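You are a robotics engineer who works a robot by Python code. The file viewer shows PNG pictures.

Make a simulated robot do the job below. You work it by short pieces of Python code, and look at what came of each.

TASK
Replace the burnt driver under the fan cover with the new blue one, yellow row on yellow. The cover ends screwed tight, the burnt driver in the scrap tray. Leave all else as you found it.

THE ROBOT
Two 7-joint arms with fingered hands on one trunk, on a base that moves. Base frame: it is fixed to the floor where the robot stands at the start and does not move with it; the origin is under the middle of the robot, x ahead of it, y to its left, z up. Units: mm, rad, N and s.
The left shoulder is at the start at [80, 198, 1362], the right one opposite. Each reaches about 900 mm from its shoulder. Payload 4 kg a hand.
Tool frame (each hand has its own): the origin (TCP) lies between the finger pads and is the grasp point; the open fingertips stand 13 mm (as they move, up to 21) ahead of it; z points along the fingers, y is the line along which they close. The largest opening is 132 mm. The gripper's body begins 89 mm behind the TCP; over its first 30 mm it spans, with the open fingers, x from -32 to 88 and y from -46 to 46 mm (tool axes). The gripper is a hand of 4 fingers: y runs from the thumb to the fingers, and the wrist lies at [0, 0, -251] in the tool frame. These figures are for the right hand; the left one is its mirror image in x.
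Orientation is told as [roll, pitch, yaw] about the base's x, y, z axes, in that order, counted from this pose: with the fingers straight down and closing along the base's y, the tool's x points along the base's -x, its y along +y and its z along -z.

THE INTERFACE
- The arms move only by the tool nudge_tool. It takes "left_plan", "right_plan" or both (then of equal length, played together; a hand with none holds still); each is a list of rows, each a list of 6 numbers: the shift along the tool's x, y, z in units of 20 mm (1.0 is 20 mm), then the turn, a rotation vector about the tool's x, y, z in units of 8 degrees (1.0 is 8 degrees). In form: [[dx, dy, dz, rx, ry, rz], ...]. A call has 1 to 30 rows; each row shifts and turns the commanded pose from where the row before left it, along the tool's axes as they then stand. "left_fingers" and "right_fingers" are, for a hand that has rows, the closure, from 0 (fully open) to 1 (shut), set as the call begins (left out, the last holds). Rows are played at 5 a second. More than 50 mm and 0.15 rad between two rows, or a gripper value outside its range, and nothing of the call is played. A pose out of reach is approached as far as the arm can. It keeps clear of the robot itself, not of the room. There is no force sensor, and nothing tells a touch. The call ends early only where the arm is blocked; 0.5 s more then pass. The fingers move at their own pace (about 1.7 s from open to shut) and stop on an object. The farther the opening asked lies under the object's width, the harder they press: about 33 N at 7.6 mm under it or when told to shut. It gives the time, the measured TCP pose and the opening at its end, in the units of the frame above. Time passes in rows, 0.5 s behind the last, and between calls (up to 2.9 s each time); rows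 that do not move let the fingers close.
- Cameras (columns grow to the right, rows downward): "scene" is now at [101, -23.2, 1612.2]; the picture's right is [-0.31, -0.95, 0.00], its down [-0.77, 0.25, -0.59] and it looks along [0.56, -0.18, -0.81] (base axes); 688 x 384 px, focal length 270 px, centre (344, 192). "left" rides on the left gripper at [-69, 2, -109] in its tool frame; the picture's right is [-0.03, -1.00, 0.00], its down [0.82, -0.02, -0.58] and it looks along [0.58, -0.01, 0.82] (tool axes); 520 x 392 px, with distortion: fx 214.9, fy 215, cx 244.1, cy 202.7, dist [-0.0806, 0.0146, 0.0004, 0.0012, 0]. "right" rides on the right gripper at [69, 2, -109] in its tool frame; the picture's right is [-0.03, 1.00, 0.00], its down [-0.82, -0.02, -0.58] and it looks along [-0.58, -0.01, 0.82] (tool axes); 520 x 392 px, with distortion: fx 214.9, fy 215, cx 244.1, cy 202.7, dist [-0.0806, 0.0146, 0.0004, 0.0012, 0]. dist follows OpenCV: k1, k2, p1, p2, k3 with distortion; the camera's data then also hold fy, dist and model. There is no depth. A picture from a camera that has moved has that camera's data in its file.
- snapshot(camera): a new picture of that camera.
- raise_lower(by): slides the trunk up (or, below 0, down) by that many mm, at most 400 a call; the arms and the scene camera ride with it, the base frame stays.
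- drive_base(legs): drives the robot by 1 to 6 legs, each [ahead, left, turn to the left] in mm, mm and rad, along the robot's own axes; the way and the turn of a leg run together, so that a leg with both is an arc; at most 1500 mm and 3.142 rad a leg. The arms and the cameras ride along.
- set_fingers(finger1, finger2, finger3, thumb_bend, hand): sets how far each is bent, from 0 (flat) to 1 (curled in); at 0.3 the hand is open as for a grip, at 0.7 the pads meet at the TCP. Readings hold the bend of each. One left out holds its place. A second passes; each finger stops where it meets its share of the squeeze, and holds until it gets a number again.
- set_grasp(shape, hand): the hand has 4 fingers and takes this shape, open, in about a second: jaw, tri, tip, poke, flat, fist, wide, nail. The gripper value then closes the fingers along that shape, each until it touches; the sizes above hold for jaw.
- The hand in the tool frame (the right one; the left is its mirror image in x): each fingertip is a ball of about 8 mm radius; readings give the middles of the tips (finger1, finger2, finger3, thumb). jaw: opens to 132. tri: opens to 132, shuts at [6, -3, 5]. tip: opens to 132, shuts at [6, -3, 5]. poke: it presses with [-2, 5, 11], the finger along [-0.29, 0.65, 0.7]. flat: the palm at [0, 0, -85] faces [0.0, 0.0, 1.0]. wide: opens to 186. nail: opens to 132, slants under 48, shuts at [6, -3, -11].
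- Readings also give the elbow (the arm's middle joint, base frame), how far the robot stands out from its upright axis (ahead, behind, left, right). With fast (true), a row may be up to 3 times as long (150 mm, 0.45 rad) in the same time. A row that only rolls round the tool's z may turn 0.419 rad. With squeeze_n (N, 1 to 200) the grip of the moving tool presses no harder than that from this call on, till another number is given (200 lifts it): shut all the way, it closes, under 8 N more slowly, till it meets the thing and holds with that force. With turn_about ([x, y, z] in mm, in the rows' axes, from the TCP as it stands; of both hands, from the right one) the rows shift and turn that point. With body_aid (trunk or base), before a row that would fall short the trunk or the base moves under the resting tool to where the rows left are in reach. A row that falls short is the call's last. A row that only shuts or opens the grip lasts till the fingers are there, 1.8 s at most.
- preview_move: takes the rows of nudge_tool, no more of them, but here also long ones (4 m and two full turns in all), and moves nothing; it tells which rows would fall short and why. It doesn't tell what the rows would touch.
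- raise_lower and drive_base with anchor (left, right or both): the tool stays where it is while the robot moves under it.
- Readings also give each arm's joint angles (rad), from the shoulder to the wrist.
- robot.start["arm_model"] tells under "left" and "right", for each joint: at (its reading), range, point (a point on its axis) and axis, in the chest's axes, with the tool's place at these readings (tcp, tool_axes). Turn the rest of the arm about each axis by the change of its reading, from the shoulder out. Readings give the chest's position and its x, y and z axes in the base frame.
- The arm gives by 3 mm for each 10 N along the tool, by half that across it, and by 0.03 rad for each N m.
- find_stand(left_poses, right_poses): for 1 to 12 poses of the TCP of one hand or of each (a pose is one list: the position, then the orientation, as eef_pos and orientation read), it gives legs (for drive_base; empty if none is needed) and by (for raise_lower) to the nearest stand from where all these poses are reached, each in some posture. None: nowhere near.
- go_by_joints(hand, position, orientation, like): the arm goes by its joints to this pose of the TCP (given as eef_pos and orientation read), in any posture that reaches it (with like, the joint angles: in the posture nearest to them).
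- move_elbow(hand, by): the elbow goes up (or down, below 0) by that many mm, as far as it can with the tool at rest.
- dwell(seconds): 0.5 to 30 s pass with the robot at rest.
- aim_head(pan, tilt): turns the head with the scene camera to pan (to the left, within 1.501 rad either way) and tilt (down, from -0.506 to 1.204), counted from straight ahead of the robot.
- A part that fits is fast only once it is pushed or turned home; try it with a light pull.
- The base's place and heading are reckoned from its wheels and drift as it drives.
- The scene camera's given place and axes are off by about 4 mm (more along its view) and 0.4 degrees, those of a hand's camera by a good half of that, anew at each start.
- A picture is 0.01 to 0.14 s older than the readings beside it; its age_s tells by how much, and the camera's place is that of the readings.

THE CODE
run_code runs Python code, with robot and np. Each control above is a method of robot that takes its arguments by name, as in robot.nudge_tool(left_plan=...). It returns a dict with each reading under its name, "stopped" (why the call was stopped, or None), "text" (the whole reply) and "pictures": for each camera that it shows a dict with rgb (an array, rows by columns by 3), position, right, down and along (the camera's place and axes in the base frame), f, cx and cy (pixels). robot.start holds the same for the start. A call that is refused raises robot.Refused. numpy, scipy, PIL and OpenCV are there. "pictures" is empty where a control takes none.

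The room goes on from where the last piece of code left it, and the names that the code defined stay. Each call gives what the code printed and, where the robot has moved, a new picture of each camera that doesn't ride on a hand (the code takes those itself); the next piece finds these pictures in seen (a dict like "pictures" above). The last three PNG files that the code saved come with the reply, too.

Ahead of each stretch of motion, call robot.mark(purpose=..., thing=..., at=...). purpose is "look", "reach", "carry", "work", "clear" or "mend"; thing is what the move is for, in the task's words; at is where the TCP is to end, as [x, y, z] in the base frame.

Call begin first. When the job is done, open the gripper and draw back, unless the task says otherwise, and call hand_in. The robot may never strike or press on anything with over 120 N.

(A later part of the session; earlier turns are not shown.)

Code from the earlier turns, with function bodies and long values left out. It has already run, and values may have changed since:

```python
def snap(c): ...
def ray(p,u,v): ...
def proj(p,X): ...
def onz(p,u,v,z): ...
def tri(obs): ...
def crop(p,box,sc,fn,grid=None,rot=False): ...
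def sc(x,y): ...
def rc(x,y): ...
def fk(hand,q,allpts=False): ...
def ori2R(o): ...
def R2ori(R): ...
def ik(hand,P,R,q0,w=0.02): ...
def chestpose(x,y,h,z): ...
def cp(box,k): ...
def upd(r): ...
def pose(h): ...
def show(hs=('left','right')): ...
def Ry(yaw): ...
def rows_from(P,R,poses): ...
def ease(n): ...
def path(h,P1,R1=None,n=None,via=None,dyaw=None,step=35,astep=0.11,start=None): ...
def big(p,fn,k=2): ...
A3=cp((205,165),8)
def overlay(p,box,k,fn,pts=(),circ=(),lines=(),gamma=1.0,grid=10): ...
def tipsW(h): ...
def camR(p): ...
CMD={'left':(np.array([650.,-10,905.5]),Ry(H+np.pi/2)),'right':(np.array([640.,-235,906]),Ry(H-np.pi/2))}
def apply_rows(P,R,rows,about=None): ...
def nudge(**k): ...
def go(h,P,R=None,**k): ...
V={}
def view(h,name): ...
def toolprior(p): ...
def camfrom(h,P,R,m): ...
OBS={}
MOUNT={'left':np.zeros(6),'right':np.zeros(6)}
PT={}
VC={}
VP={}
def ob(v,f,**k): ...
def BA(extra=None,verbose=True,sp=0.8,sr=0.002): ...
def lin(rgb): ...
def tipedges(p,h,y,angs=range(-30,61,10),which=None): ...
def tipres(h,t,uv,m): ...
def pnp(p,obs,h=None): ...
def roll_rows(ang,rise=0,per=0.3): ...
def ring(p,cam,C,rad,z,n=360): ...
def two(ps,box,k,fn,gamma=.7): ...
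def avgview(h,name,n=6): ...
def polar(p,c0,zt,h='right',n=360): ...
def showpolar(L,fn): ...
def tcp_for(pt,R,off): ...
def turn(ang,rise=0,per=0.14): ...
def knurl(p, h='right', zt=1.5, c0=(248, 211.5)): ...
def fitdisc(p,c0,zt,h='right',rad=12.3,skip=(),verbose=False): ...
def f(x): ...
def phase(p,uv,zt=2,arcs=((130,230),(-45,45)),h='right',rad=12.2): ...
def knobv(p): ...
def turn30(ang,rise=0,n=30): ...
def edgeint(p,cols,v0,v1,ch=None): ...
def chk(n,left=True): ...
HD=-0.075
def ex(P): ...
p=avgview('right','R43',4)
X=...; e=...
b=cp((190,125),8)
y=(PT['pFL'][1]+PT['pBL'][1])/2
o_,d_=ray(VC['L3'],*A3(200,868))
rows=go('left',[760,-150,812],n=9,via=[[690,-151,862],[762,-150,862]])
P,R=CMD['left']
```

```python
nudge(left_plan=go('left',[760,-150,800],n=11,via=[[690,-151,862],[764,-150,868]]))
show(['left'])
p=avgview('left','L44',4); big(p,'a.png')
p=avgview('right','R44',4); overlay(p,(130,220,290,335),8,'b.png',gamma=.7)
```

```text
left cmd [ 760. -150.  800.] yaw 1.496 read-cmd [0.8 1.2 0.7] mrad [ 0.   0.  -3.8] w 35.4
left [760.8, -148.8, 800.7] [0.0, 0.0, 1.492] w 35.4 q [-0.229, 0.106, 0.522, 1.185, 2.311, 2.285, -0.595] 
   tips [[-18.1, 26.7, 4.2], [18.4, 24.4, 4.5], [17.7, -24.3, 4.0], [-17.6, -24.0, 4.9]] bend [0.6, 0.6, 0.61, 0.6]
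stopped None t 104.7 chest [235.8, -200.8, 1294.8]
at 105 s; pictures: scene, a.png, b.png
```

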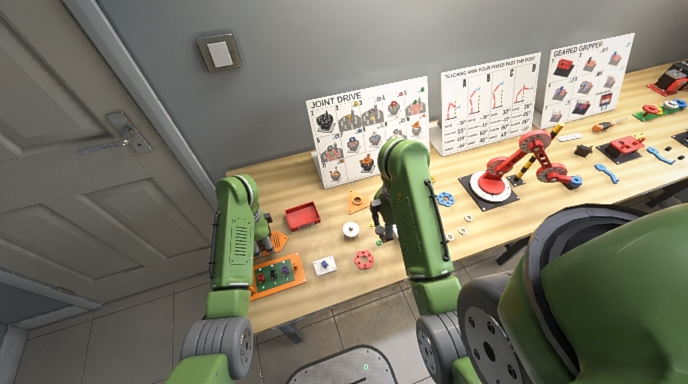

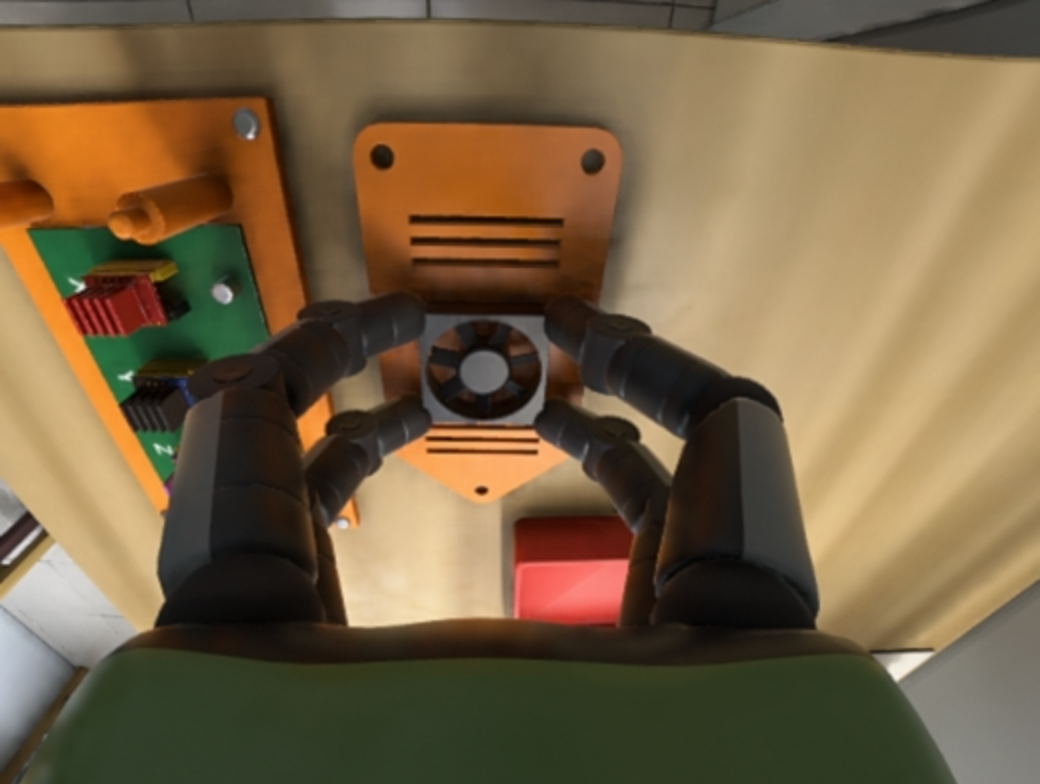

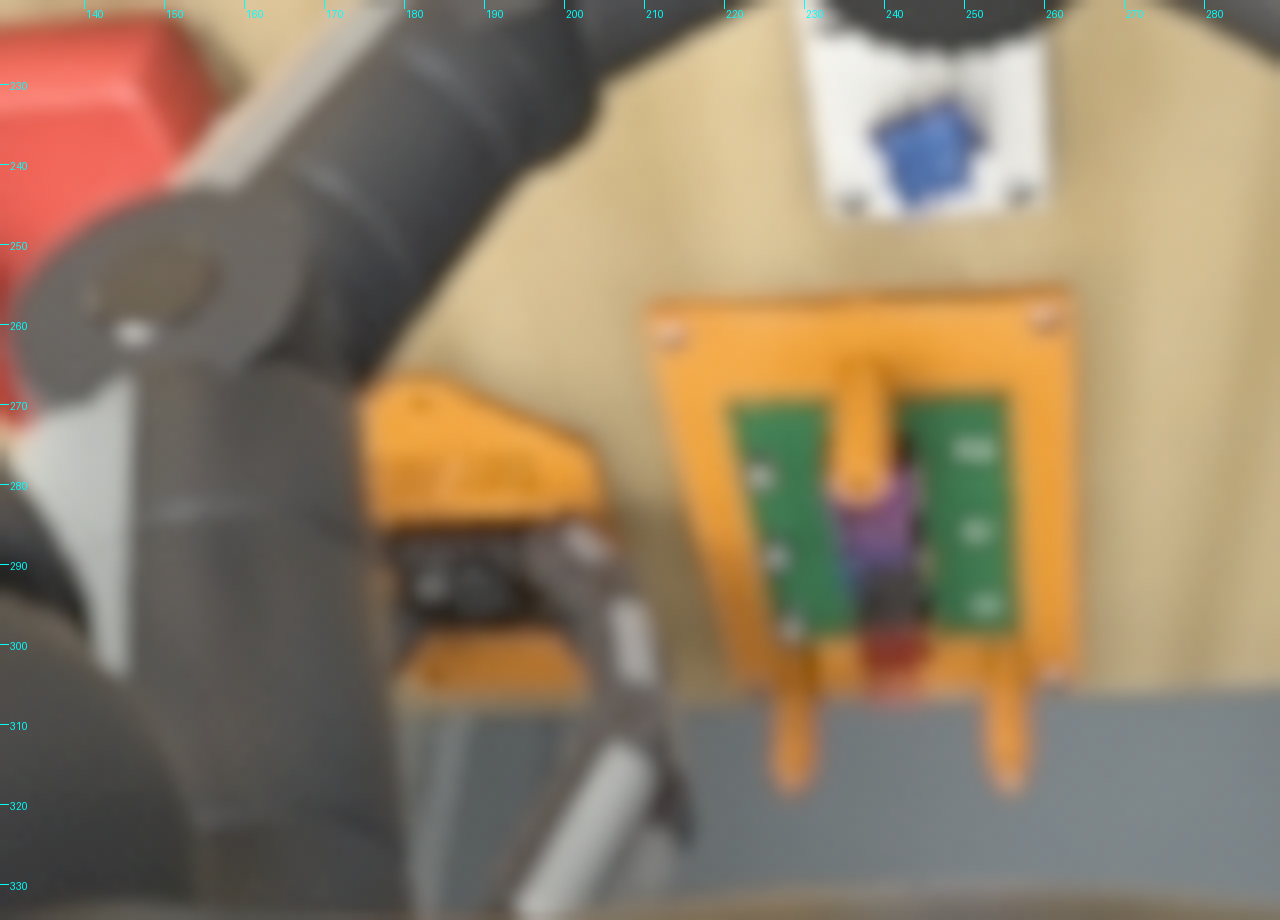

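```python
nudge(left_plan=[[0,0,2.5/20,0,0,0],[0,0,2.5/20,0,0,0],[0,0,1.2/20,0,0,0]])
show(['left'])
p=avgview('left','L45',4)
two([V['L44'],p],(100,30,330,270),3,'a.png',gamma=.7)
overlay(V['L45'],(0,70,150,260),7,'b.png',gamma=.6)
crop(seen['scene'],(235,225,345,305),11,'c.png')
def centroid(p,uv,r=7):
    g=p.get('avg',p['rgb']).astype(float); x0,y0=int(round(uv[0])),int(round(uv[1]))
    w=g[y0-r:y0+r+1,x0-r:x0+r+1]; m=np.clip(w[...,2]/(w[...,0]+5)-0.5,0,.3)
    yy,xx=np.mgrid[y0-r:y0+r+1,x0-r:x0+r+1]; return np.array([(m*xx).sum(),(m*yy).sum()])/m.sum()
for v in('L44','L45'):
    uv=centroid(V[v],(122,62),11); c=camfrom('left',*toolprior(V[v]),MOUNT['left']); print(v,uv,proj(c,PT['sBL']),proj(c,PT['sBL']+[0,0,1])-proj(c,PT['sBL']))
```

```text
left cmd [ 760.  -150.   793.8] yaw 1.496 read-cmd [1.2 0.  3.9] mrad [-0.15 -1.99 -3.8 ] w 35.4
left [761.2, -150.0, 797.7] [-0.002, 0.0, 1.492] w 35.4 q [-0.229, 0.112, 0.511, 1.183, 2.321, 2.269, -0.585] 
   tips [[-18.1, 26.7, 4.2], [18.1, 26.2, 3.9], [17.7, -24.3, 4.0], [-17.6, -24.0, 4.9]] bend [0.59, 0.6, 0.61, 0.6]
stopped None t 105.6 chest [235.3, -200.4, 1295.4]
L44 [122.65  61.49] [[125.73  63.48]] [[-0.87  0.07]]
L45 [120.5   61.66] [[121.1   63.15]] [[-0.93  0.07]]
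at 106 s; pictures: scene, a.png, b.png, c.png
```

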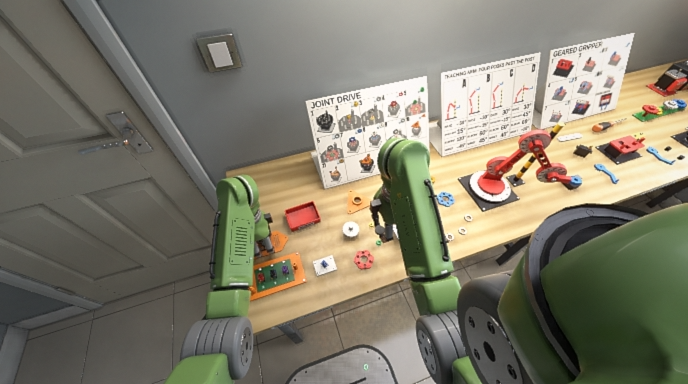

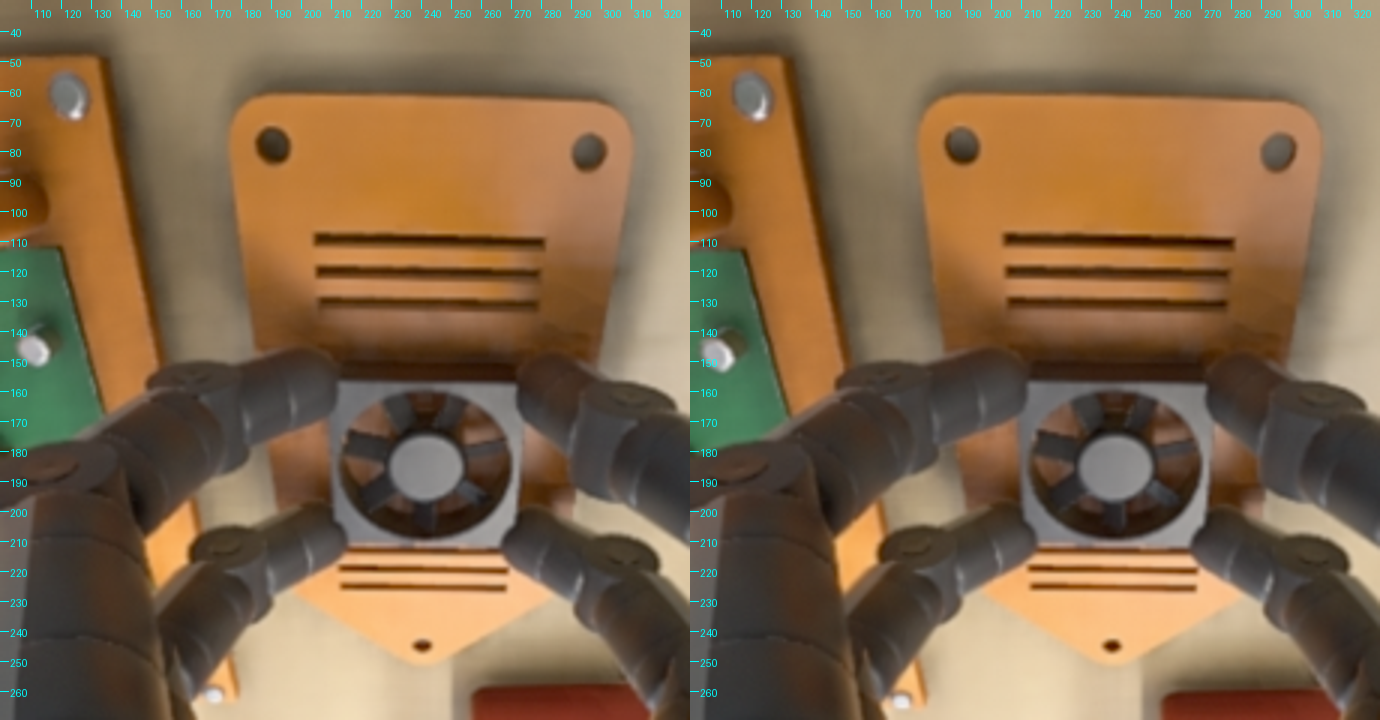

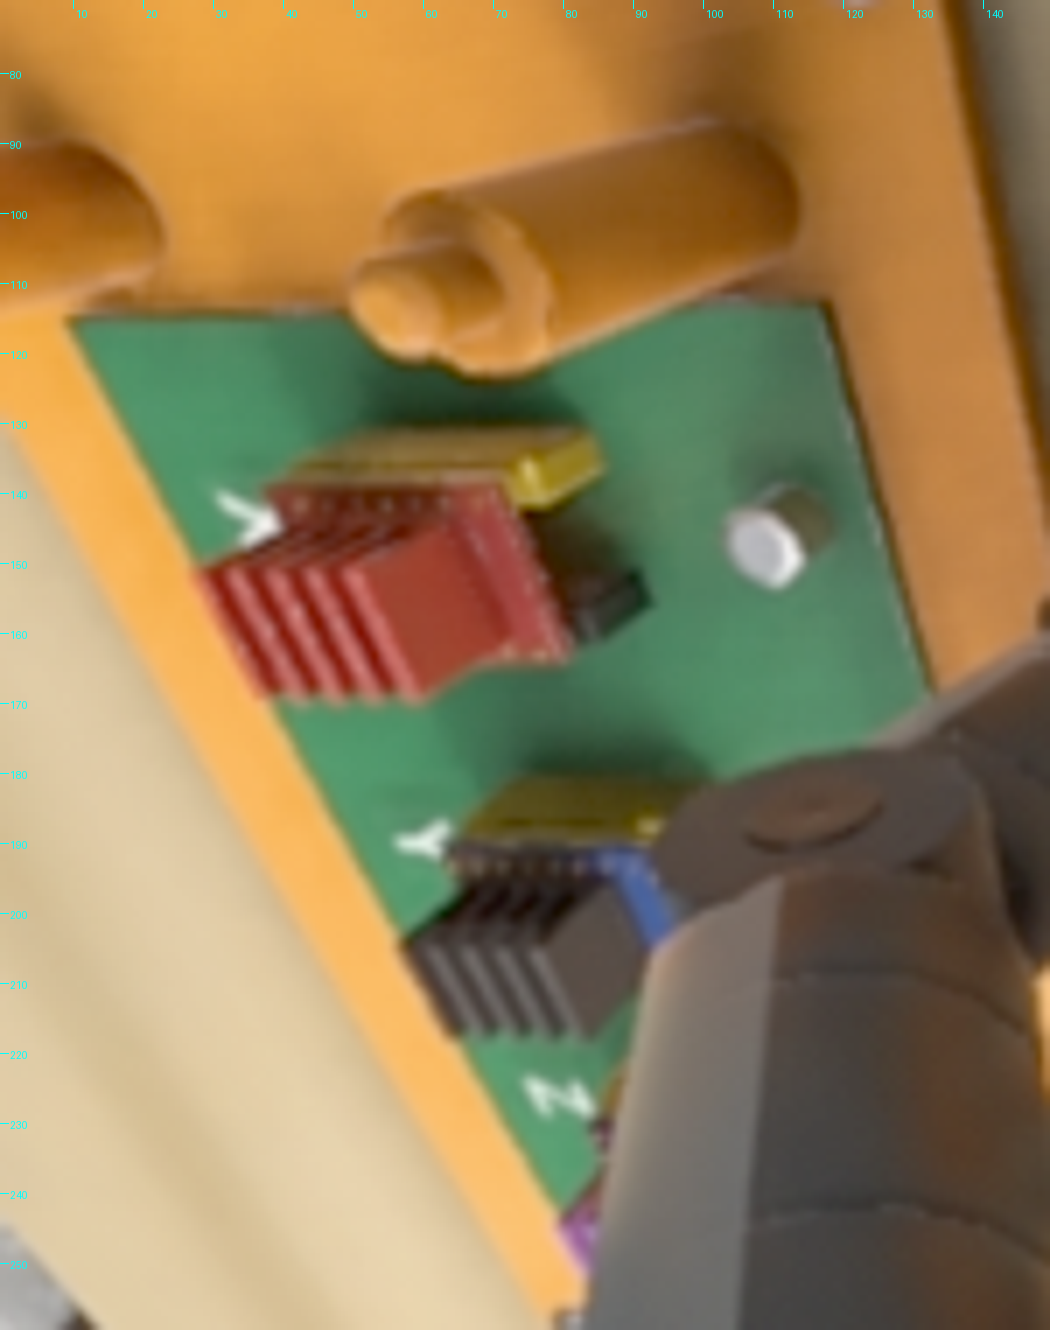

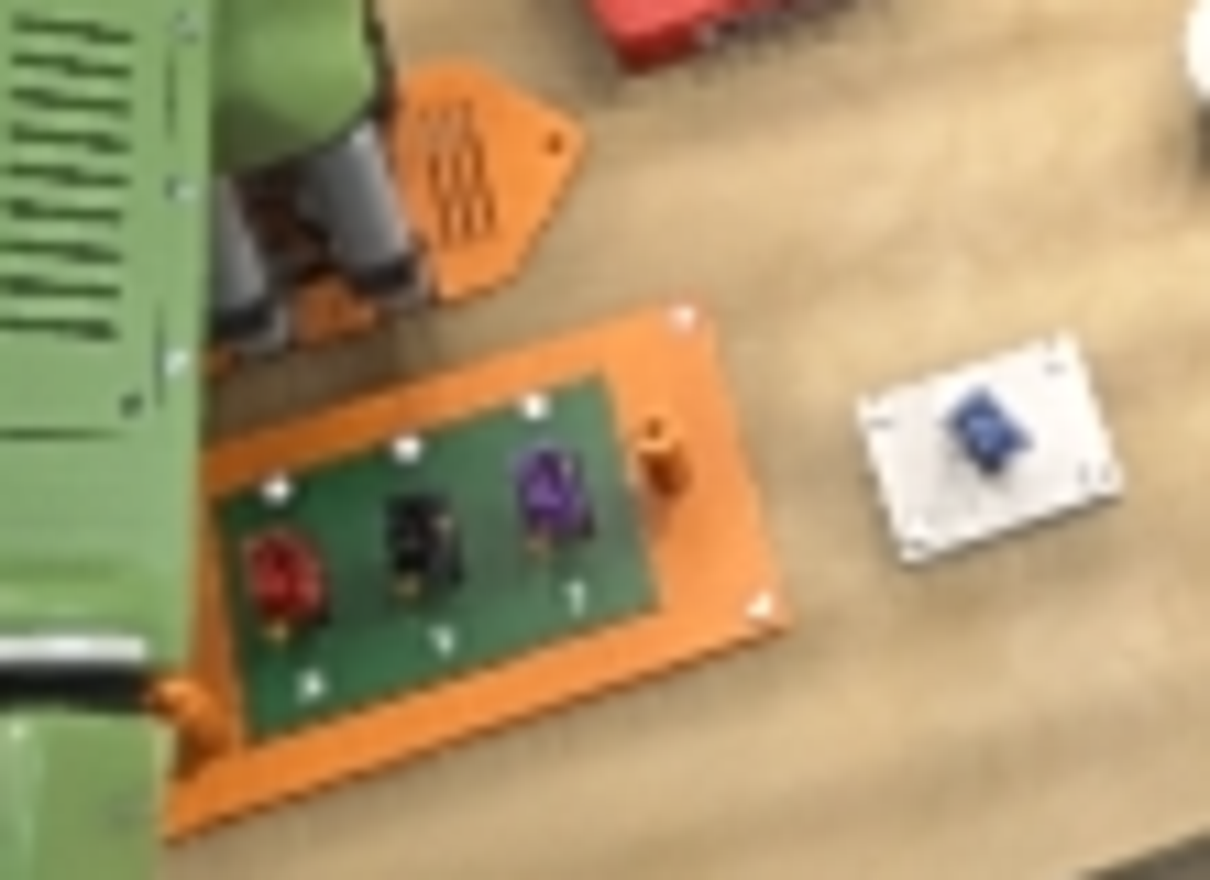

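```python
COVER_REST=(np.array([760,-150,796.8]),CMD['left'][1].copy())
LPIN=np.array([18.,0,0])
robot.mark(purpose='clear',thing='fan cover',at=[760,-150,800])
nudge(left_plan=[[0,0,-2/20,0,0,0],[0,0,-1.5/20,0,0,0]],left_fingers=0.62)
show(['left'])
p=avgview('left','L46',3)
robot.mark(purpose='reach',thing='burnt driver',at=[655.5,-133,815])
nudge(left_plan=go('left',[655.5,-133,852],n=8,via=[[762,-150,865],[710,-142,865]]))
upd(robot.set_fingers(finger1=0.08,thumb_bend=0.08,finger2=0.6,finger3=0.6,hand='left'))
show(['left'])
p=avgview('left','L47',6); big(p,'a.png')
overlay(p,(195,100,295,240),8,'b.png',gamma=.6)
```

```text
left cmd [ 760.  -150.   797.3] yaw 1.496 read-cmd [0.7 0.1 0.9] mrad [-0.15 -1.99 -3.8 ] w 40.9
left [760.7, -149.9, 798.2] [-0.002, 0.0, 1.492] w 40.9 q [-0.229, 0.105, 0.517, 1.187, 2.316, 2.276, -0.588] 
   tips [[-18.2, 29.0, 4.6], [17.9, 28.8, 4.8], [18.2, -28.2, 5.1], [-18.1, -27.6, 5.1]] bend [0.57, 0.58, 0.58, 0.58]
stopped None t 106.5 chest [235.8, -201.5, 1296.4]
left cmd [ 655.5 -133.   852. ] yaw 1.496 read-cmd [-0.5  0.   0.9] mrad [-0.23 -2.99 -3.8 ] w 50.4
left [655.3, -133.0, 852.8] [-0.002, 0.0, 1.492] w 131.8 q [-0.274, -0.38, 0.906, 1.471, 2.032, 2.655, -0.829] 
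   tips [[-18.3, 72.5, 1.1], [17.9, 25.1, 5.3], [18.0, -25.0, 5.0], [-18.1, -74.7, 2.1]] bend [0.31, 0.6, 0.6, 0.38]
stopped None t 109.9 chest [235.9, -200.5, 1295.5]
at 110 s; pictures: scene, a.png, b.png
```

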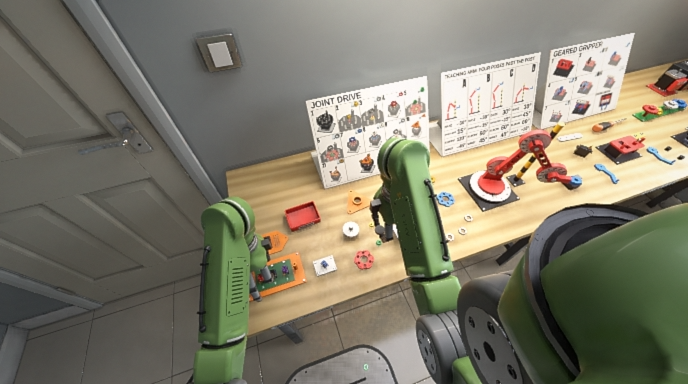

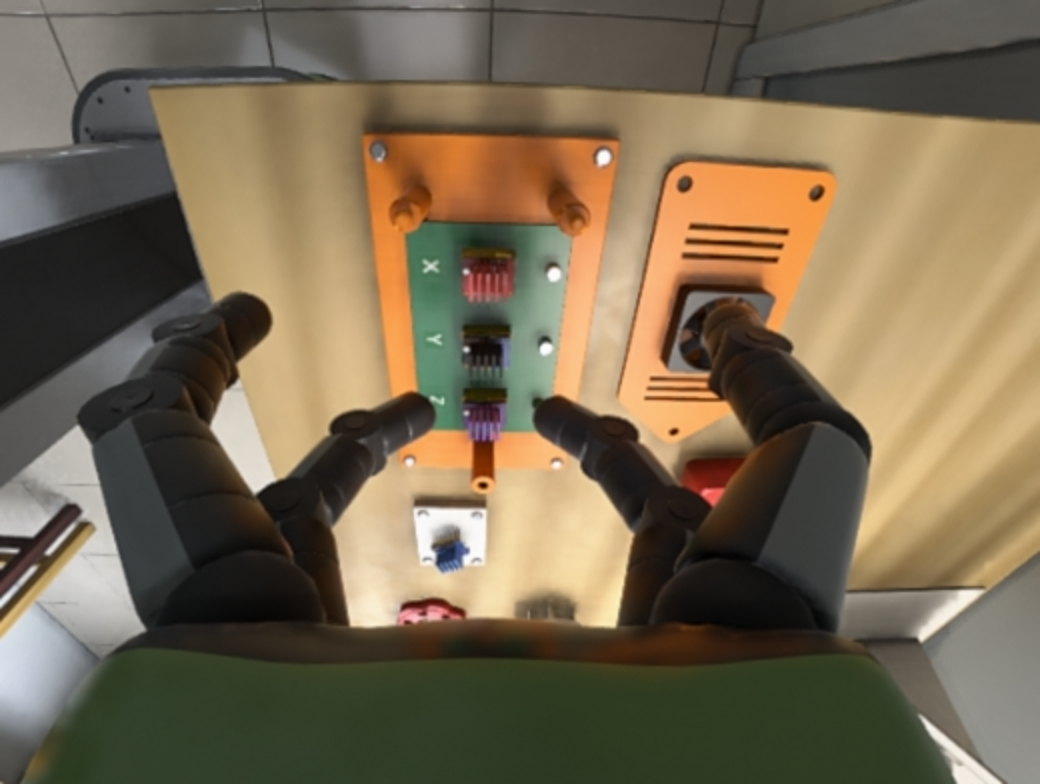

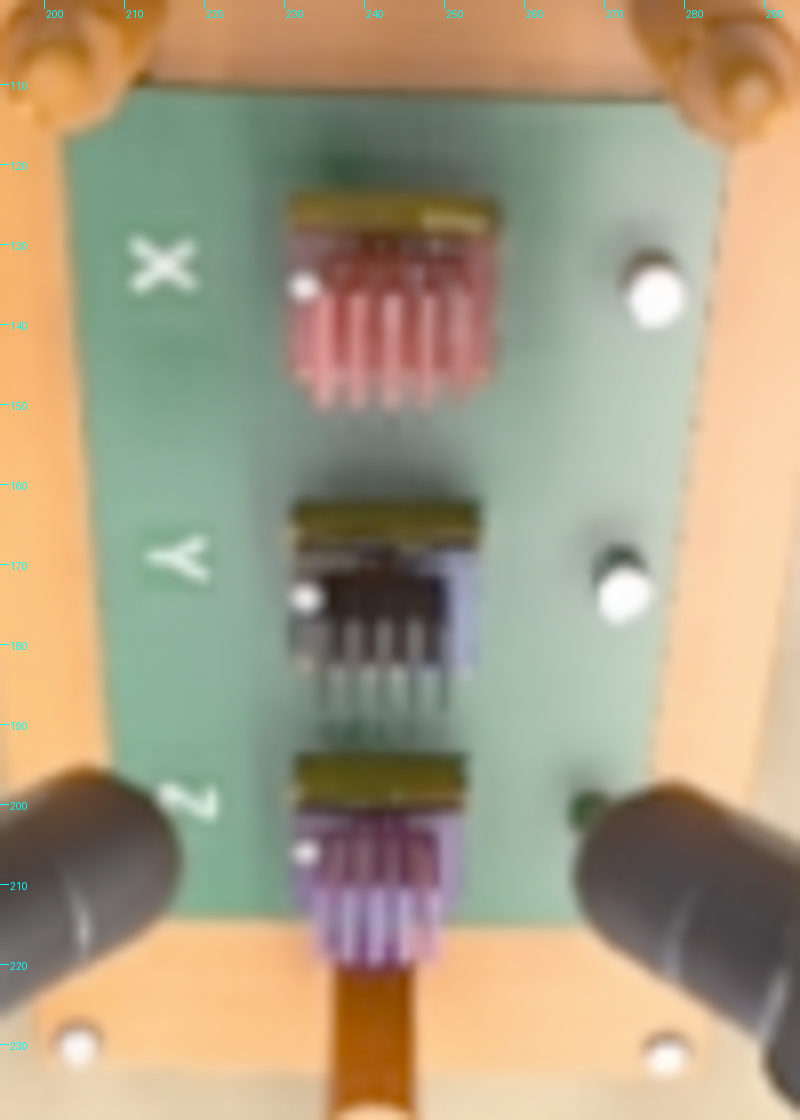

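```python
overlay(V['L47'],(222,116,264,195),16,'a.png',gamma=.6,grid=5)
overlay(V['L45'],(20,122,105,225),12,'b.png',gamma=.6,grid=5)
overlay(V['L47'],(170,55,320,130),9,'c.png',gamma=.7)
```

```text
at 110 s; pictures: a.png, b.png, c.png
```

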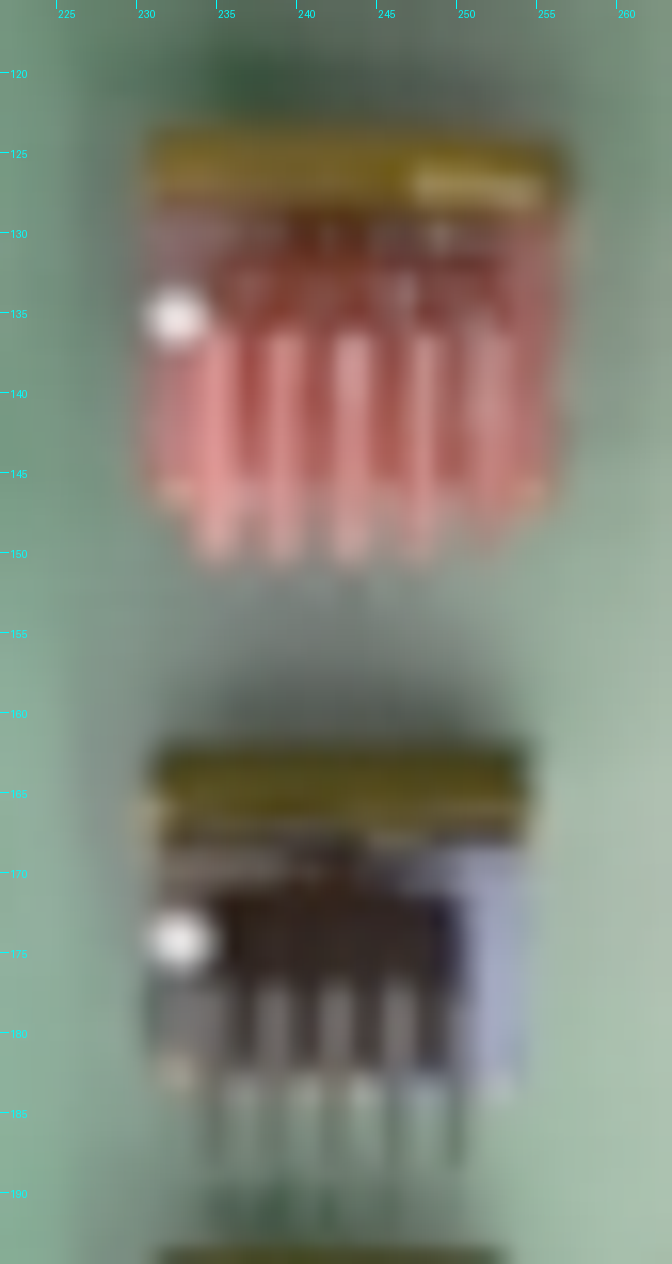

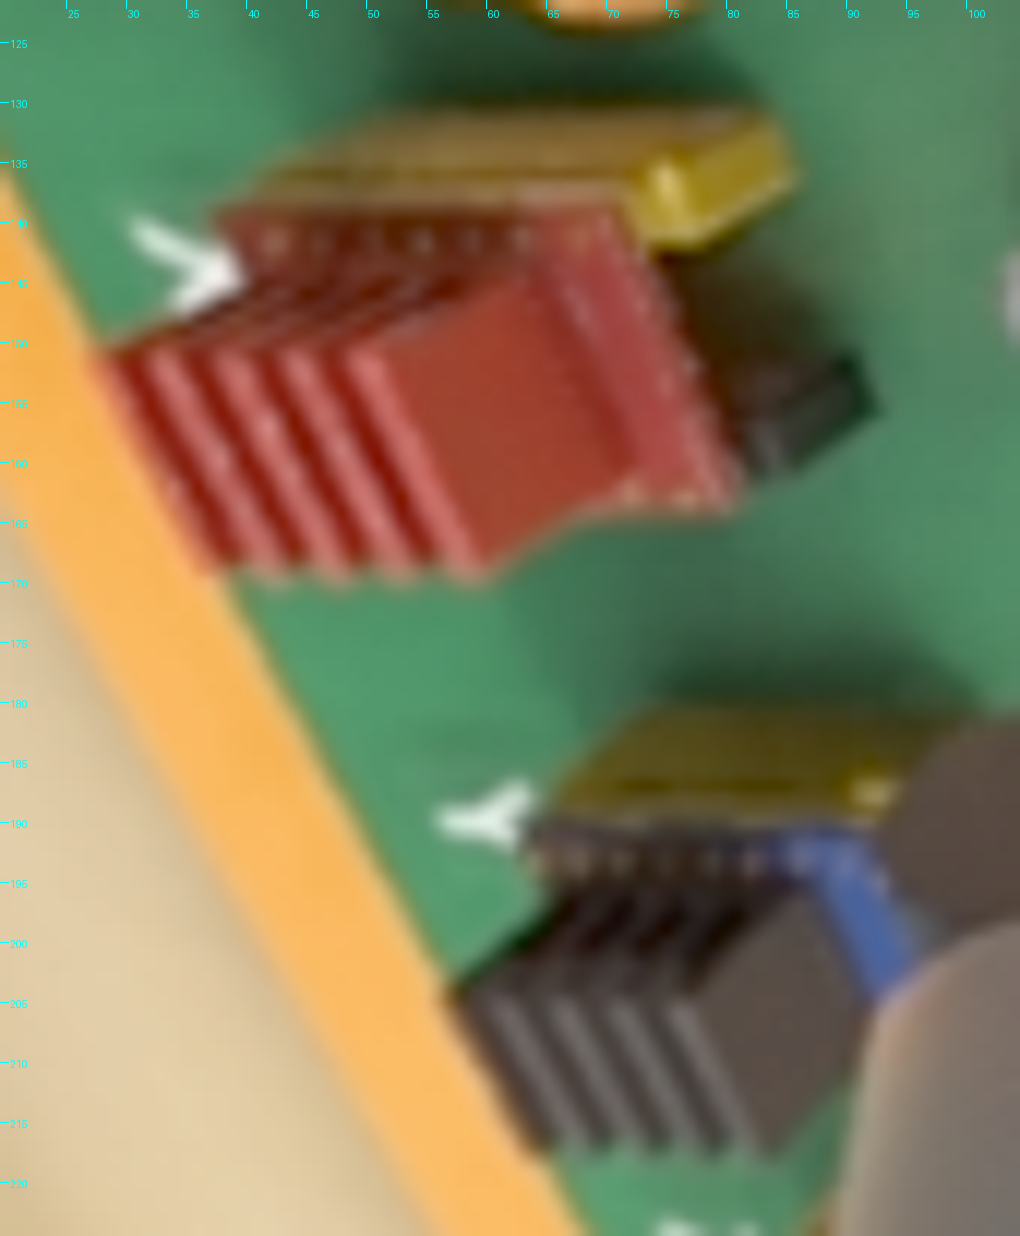

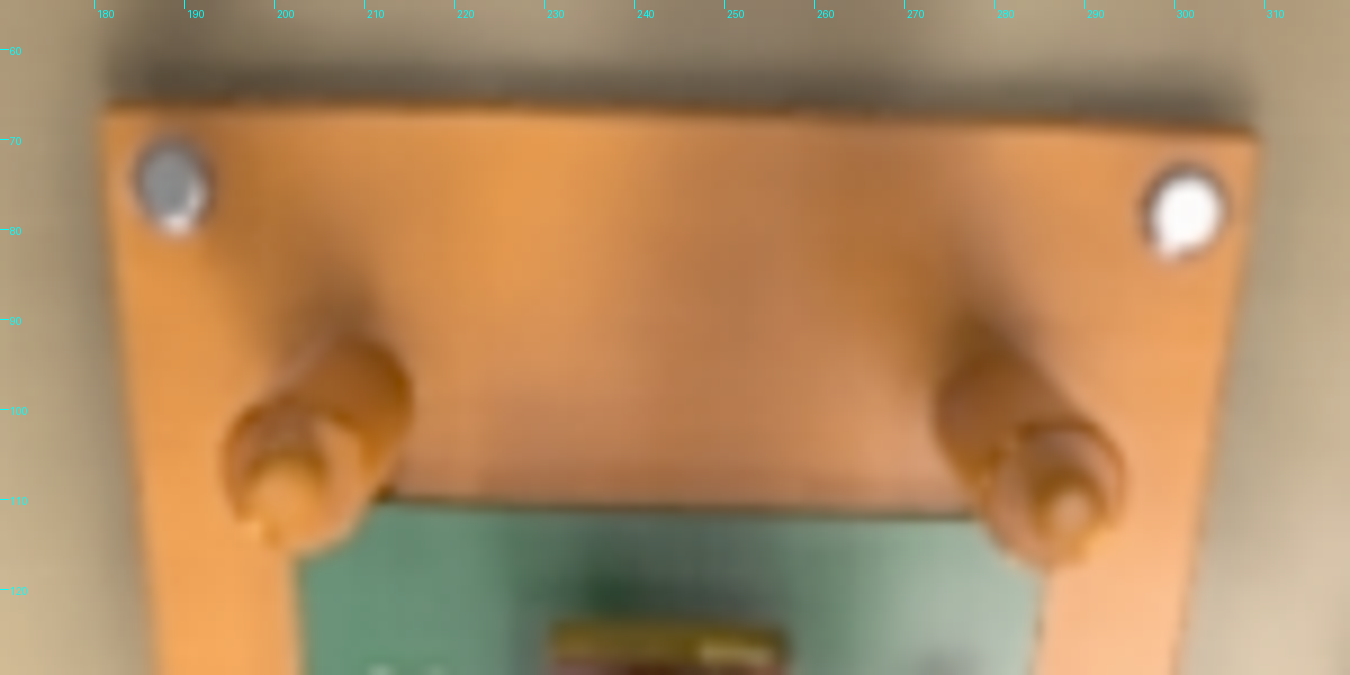

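```python
a=cp((222,116),16);b=cp((20,122),12);c=cp((170,55),9);d=cp((195,100),8);e=cp((0,70),7)
V['L45']['loaded']=True
ob('L47',c,sFL=(173,186),sBL=(1185,209))
ob('L47',d,sFR=(78,1047),sBR=(667,1057),capX=(656,298),capY=(623,596),labY=(178,559),labZ=(190,802),labX=(165,264))
ob('L47',a,XbFL=(143,210),XbBL=(562,214),XbBR=(552,517),Xf3L=(353,334),Xf3R=(350,565),Xf5L=(492,336),Xf2L=(286,333),Xf2R=(284,564),Xf4L=(424,335),Xf4R=(420,565),XsBL=(563,138),
   YbFL=(148,838),Yf2L=(275,984),Yf3L=(337,984),Yf4L=(400,984),Yf3R=(335,1170),Yf5R=(458,1172),YsFL=(152,742))
OBS['pFL']['L47']=(414/2-.5,506/2-.5);OBS['pBL']['L47']=(487/2-.5,507/2-.5)
OBS['sBL']['L45']=(120.5,61.66)
ob('L45',e,capX=(767,550),labY=(427,840),labZ=(558,1097))
OBS['sBR']['L45']=(100+(901-690)/3-.5,30+701/3-.5)
ob('L45',b,XbFL=(208,210),XbBL=(607,207),XbBR=(732,514),Xf3L=(227,352),Xf3R=(345,585),Xf5L=(360,350),Xf2L=(161,352),Xf2R=(278,583),Xf4L=(293,351),Xf4R=(412,586),XsBL=(772,108),
   YbFL=(516,828),Yf2L=(500,1000),Yf3L=(560,1001),Yf4L=(620,1002),Yf3R=(652,1162),Yf5R=(770,1163),YsFL=(645,705))
BA(ex,verbose=False)
ax=np.array([np.cos(HD),np.sin(HD),0]);ay=np.array([-np.sin(HD),np.cos(HD),0]); O=np.array([654.2,-151.0,0]); RD=np.array([ax,ay,[0,0,1]]).T
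for n in PT:
    if 'L47' in OBS[n]: print(n,PT[n],'dev',RD.T@(PT[n]-O),{v:round(float(np.linalg.norm(proj(VC[v],PT[n])[0]-uv)),1) for v,uv in OBS[n].items() if v in('L45','L47')})
print(MOUNT,VP['L45'][0],R2ori(VP['L45'][1])*1000,VP['L47'][0],R2ori(VP['L47'][1])*1000)
```

```text
sFR [ 606.21 -225.26  783.52] dev [-42.29 -77.65 783.52] {'L47': 0.4}
sFL [617.8  -71.13 783.51] dev [-42.28  76.92 783.51] {'L47': 0.2}
pBL [ 648.5  -266.65  783.46] dev [   2.98 -115.75  783.46] {'L47': 0.3}
pFL [ 602.16 -263.59  783.51] dev [ -43.46 -116.17  783.51] {'L47': 0.6}
sBR [ 690.23 -231.69  783.52] dev [ 41.98 -77.76 783.52] {'L47': 0.3, 'L45': 0.1}
sBL [701.96 -77.11 783.53] dev [ 42.09  77.26 783.53] {'L47': 0.2, 'L45': 0.1}
capX [ 683.6 -119.5  791.2] dev [ 26.96  33.61 791.2 ] {'L47': 0.2, 'L45': 0.1}
labY [ 630.08 -149.03  785.3 ] dev [-24.2    0.16 785.3 ] {'L47': 0.3, 'L45': 0.2}
labZ [ 627.55 -183.04  785.74] dev [-24.17 -33.95 785.74] {'L47': 0.0, 'L45': 0.0}
XbFL [ 646.81 -108.96  797.38] dev [-10.52  41.36 797.38] {'L47': 0.2, 'L45': 0.1}
XbBL [ 667.1  -110.45  797.29] dev [  9.82  41.41 797.29] {'L47': 0.1, 'L45': 0.1}
XbBR [ 666.3  -125.73  797.71] dev [ 10.17  26.11 797.71] {'L47': 0.1, 'L45': 0.1}
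Xf3L [ 656.87 -111.8   809.6 ] dev [ -0.28  39.29 809.6 ] {'L47': 0.1, 'L45': 0.1}
Xf3R [ 656.16 -122.9   809.72] dev [ -0.15  28.17 809.72] {'L47': 0.1, 'L45': 0.1}
Xf5L [ 663.23 -112.21  809.6 ] dev [  6.09  39.36 809.6 ] {'L47': 0.1, 'L45': 0.1}
Xf2L [ 653.8  -111.53  809.69] dev [ -3.35  39.33 809.69] {'L47': 0.1, 'L45': 0.1}
Xf2R [ 653.04 -122.52  809.92] dev [ -3.29  28.31 809.92] {'L47': 0.2, 'L45': 0.1}
Xf4L [ 660.11 -111.98  809.68] dev [  2.97  39.36 809.68] {'L47': 0.1, 'L45': 0.1}
Xf4R [ 659.49 -123.15  809.7 ] dev [  3.19  28.17 809.7 ] {'L47': 0.0, 'L45': 0.0}
XsBL [ 667.78 -109.77  785.15] dev [ 10.45  42.13 785.15] {'L47': 0.3, 'L45': 0.2}
YbFL [ 644.27 -142.88  797.3 ] dev [-10.52   7.35 797.3 ] {'L47': 0.2, 'L45': 0.1}
Yf2L [ 651.2  -145.57  809.78] dev [ -3.4    5.19 809.78] {'L47': 0.3, 'L45': 0.2}
Yf3L [ 654.37 -145.86  809.64] dev [ -0.22   5.14 809.64] {'L47': 0.4, 'L45': 0.3}
Yf4L [ 657.59 -146.11  809.57] dev [  3.02   5.13 809.57] {'L47': 0.5, 'L45': 0.3}
Yf3R [ 653.63 -156.63  809.46] dev [ -0.14  -5.66 809.46] {'L47': 0.1, 'L45': 0.1}
Yf5R [ 660.14 -157.19  809.22] dev [  6.39  -5.72 809.22] {'L47': 0.1, 'L45': 0.1}
YsFL [ 643.9  -142.33  785.21] dev [-10.92   7.87 785.21] {'L47': 0.3, 'L45': 0.2}
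{'left': array([-1.37, -1.09, -3.48,  0.  , -0.  , -0.  ]), 'right': array([-3.03, -1.64,  3.48,  0.  , -0.  ,  0.  ])} [ 760.31 -150.07  796.68] [   1.26    0.6  1495.02] [ 654.84 -131.99  853.04] [  -0.01    1.04 1493.25]
at 110 s; pictures: none, as the robot has not moved
```

```python
nudge(left_plan=go('left',[655.7,-133.7,813.0],n=6))
show(['left'])
p=avgview('left','L48',8); big(p,'a.png')
def dev(x,y,z): return O+RD@np.array([x,y,z],float)
def drv_lines(T=None,off=(0,0,0),parts=('board','sink','hdr')):
    # driver model in its own frame: origin = board top centre, x along rows, y toward yellow
    L=[]
    rect=lambda a,b,z:[[-a,-b,z],[a,-b,z],[a,b,z],[-a,b,z],[-a,-b,z]]
    if 'board' in parts: L.append(rect(10.16,7.6,0))
    if 'sink' in parts:
        L.append(rect(7,5.5,12.3)); L+=[[[x,5.5,0],[x,5.5,12.3]] for x in(-7,7)]
    if 'hdr' in parts: L.append([[-10.16,7.6,0],[-10.16,7.6,-4.1],[10.16,7.6,-4.1],[10.16,7.6,0]])
    P,R=T
    return [np.array(l,float)@R.T+P for l in L]
DRV_Y=(dev(-0.2,-0.25,797.4),RD)
cam=dict(camfrom('left',*toolprior(p),MOUNT['left']),rgb=p['rgb'])
overlay(cam,(195,110,295,265),8,'b.png',gamma=.6,lines=drv_lines(DRV_Y),pts=[PT[n] for n in('capX','capY','labY','labZ','Xf3L','Xf3R','XbFL','XbBL')])
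```

```text
left cmd [ 655.7 -133.7  813. ] yaw 1.496 read-cmd [0.3 1.1 1. ] mrad [-0.15 -1.99 -3.8 ] w 180.5
left [656.0, -132.6, 814.0] [-0.002, 0.0, 1.492] w 180.5 q [-0.276, -0.314, 0.717, 1.517, 2.171, 2.48, -0.686] 
   tips [[-18.2, 96.4, -7.6], [17.9, 25.1, 5.3], [18.0, -25.0, 5.0], [-18.1, -98.1, -8.0]] bend [0.08, 0.6, 0.6, 0.14]
stopped None t 111.6 chest [236.0, -200.5, 1295.5]
Traceback (most recent call last):
  File "code65", line 18, in <module>
    overlay(cam,(195,110,295,265),8,'b.png',gamma=.6,lines=drv_lines(DRV_Y),pts=[PT[n] for n in('capX','capY','labY','labZ','Xf3L','Xf3R','XbFL','XbBL')])
                                                                                 ~~^^^
KeyError: 'capY'
at 112 s; pictures: scene, a.png
```

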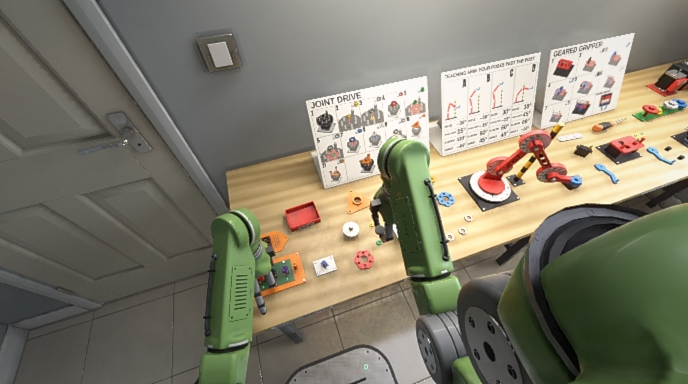

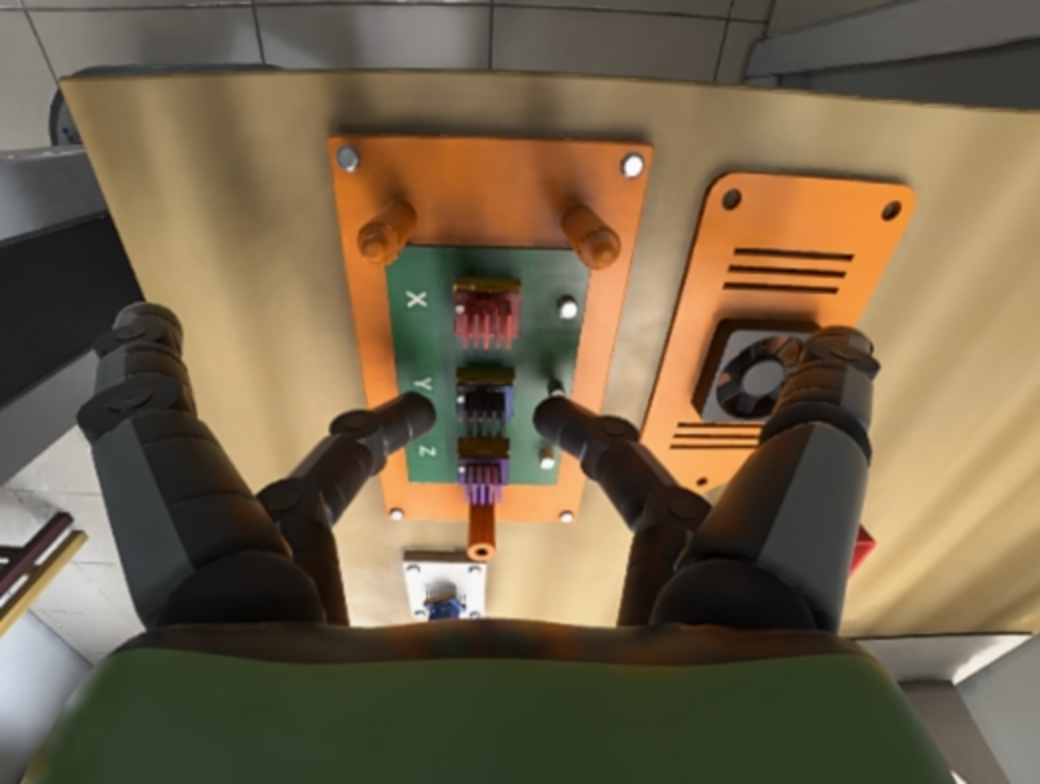

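```python
p=V['L48']
cam=dict(camfrom('left',*toolprior(p),MOUNT['left']),rgb=p['rgb'])
overlay(cam,(195,130,295,265),9,'b.png',gamma=.6,lines=drv_lines(DRV_Y),pts=[PT[n] for n in('capX','labY','labZ','Xf3L','Xf3R','XbFL','XbBL','sFR','sBR')])
overlay(p,(200,175,285,230),16,'a.png',gamma=.5,grid=5)
overlay(p,(160,60,330,180),8,'c.png',gamma=.7)
```

```text
at 112 s; pictures: b.png, a.png, c.png
```

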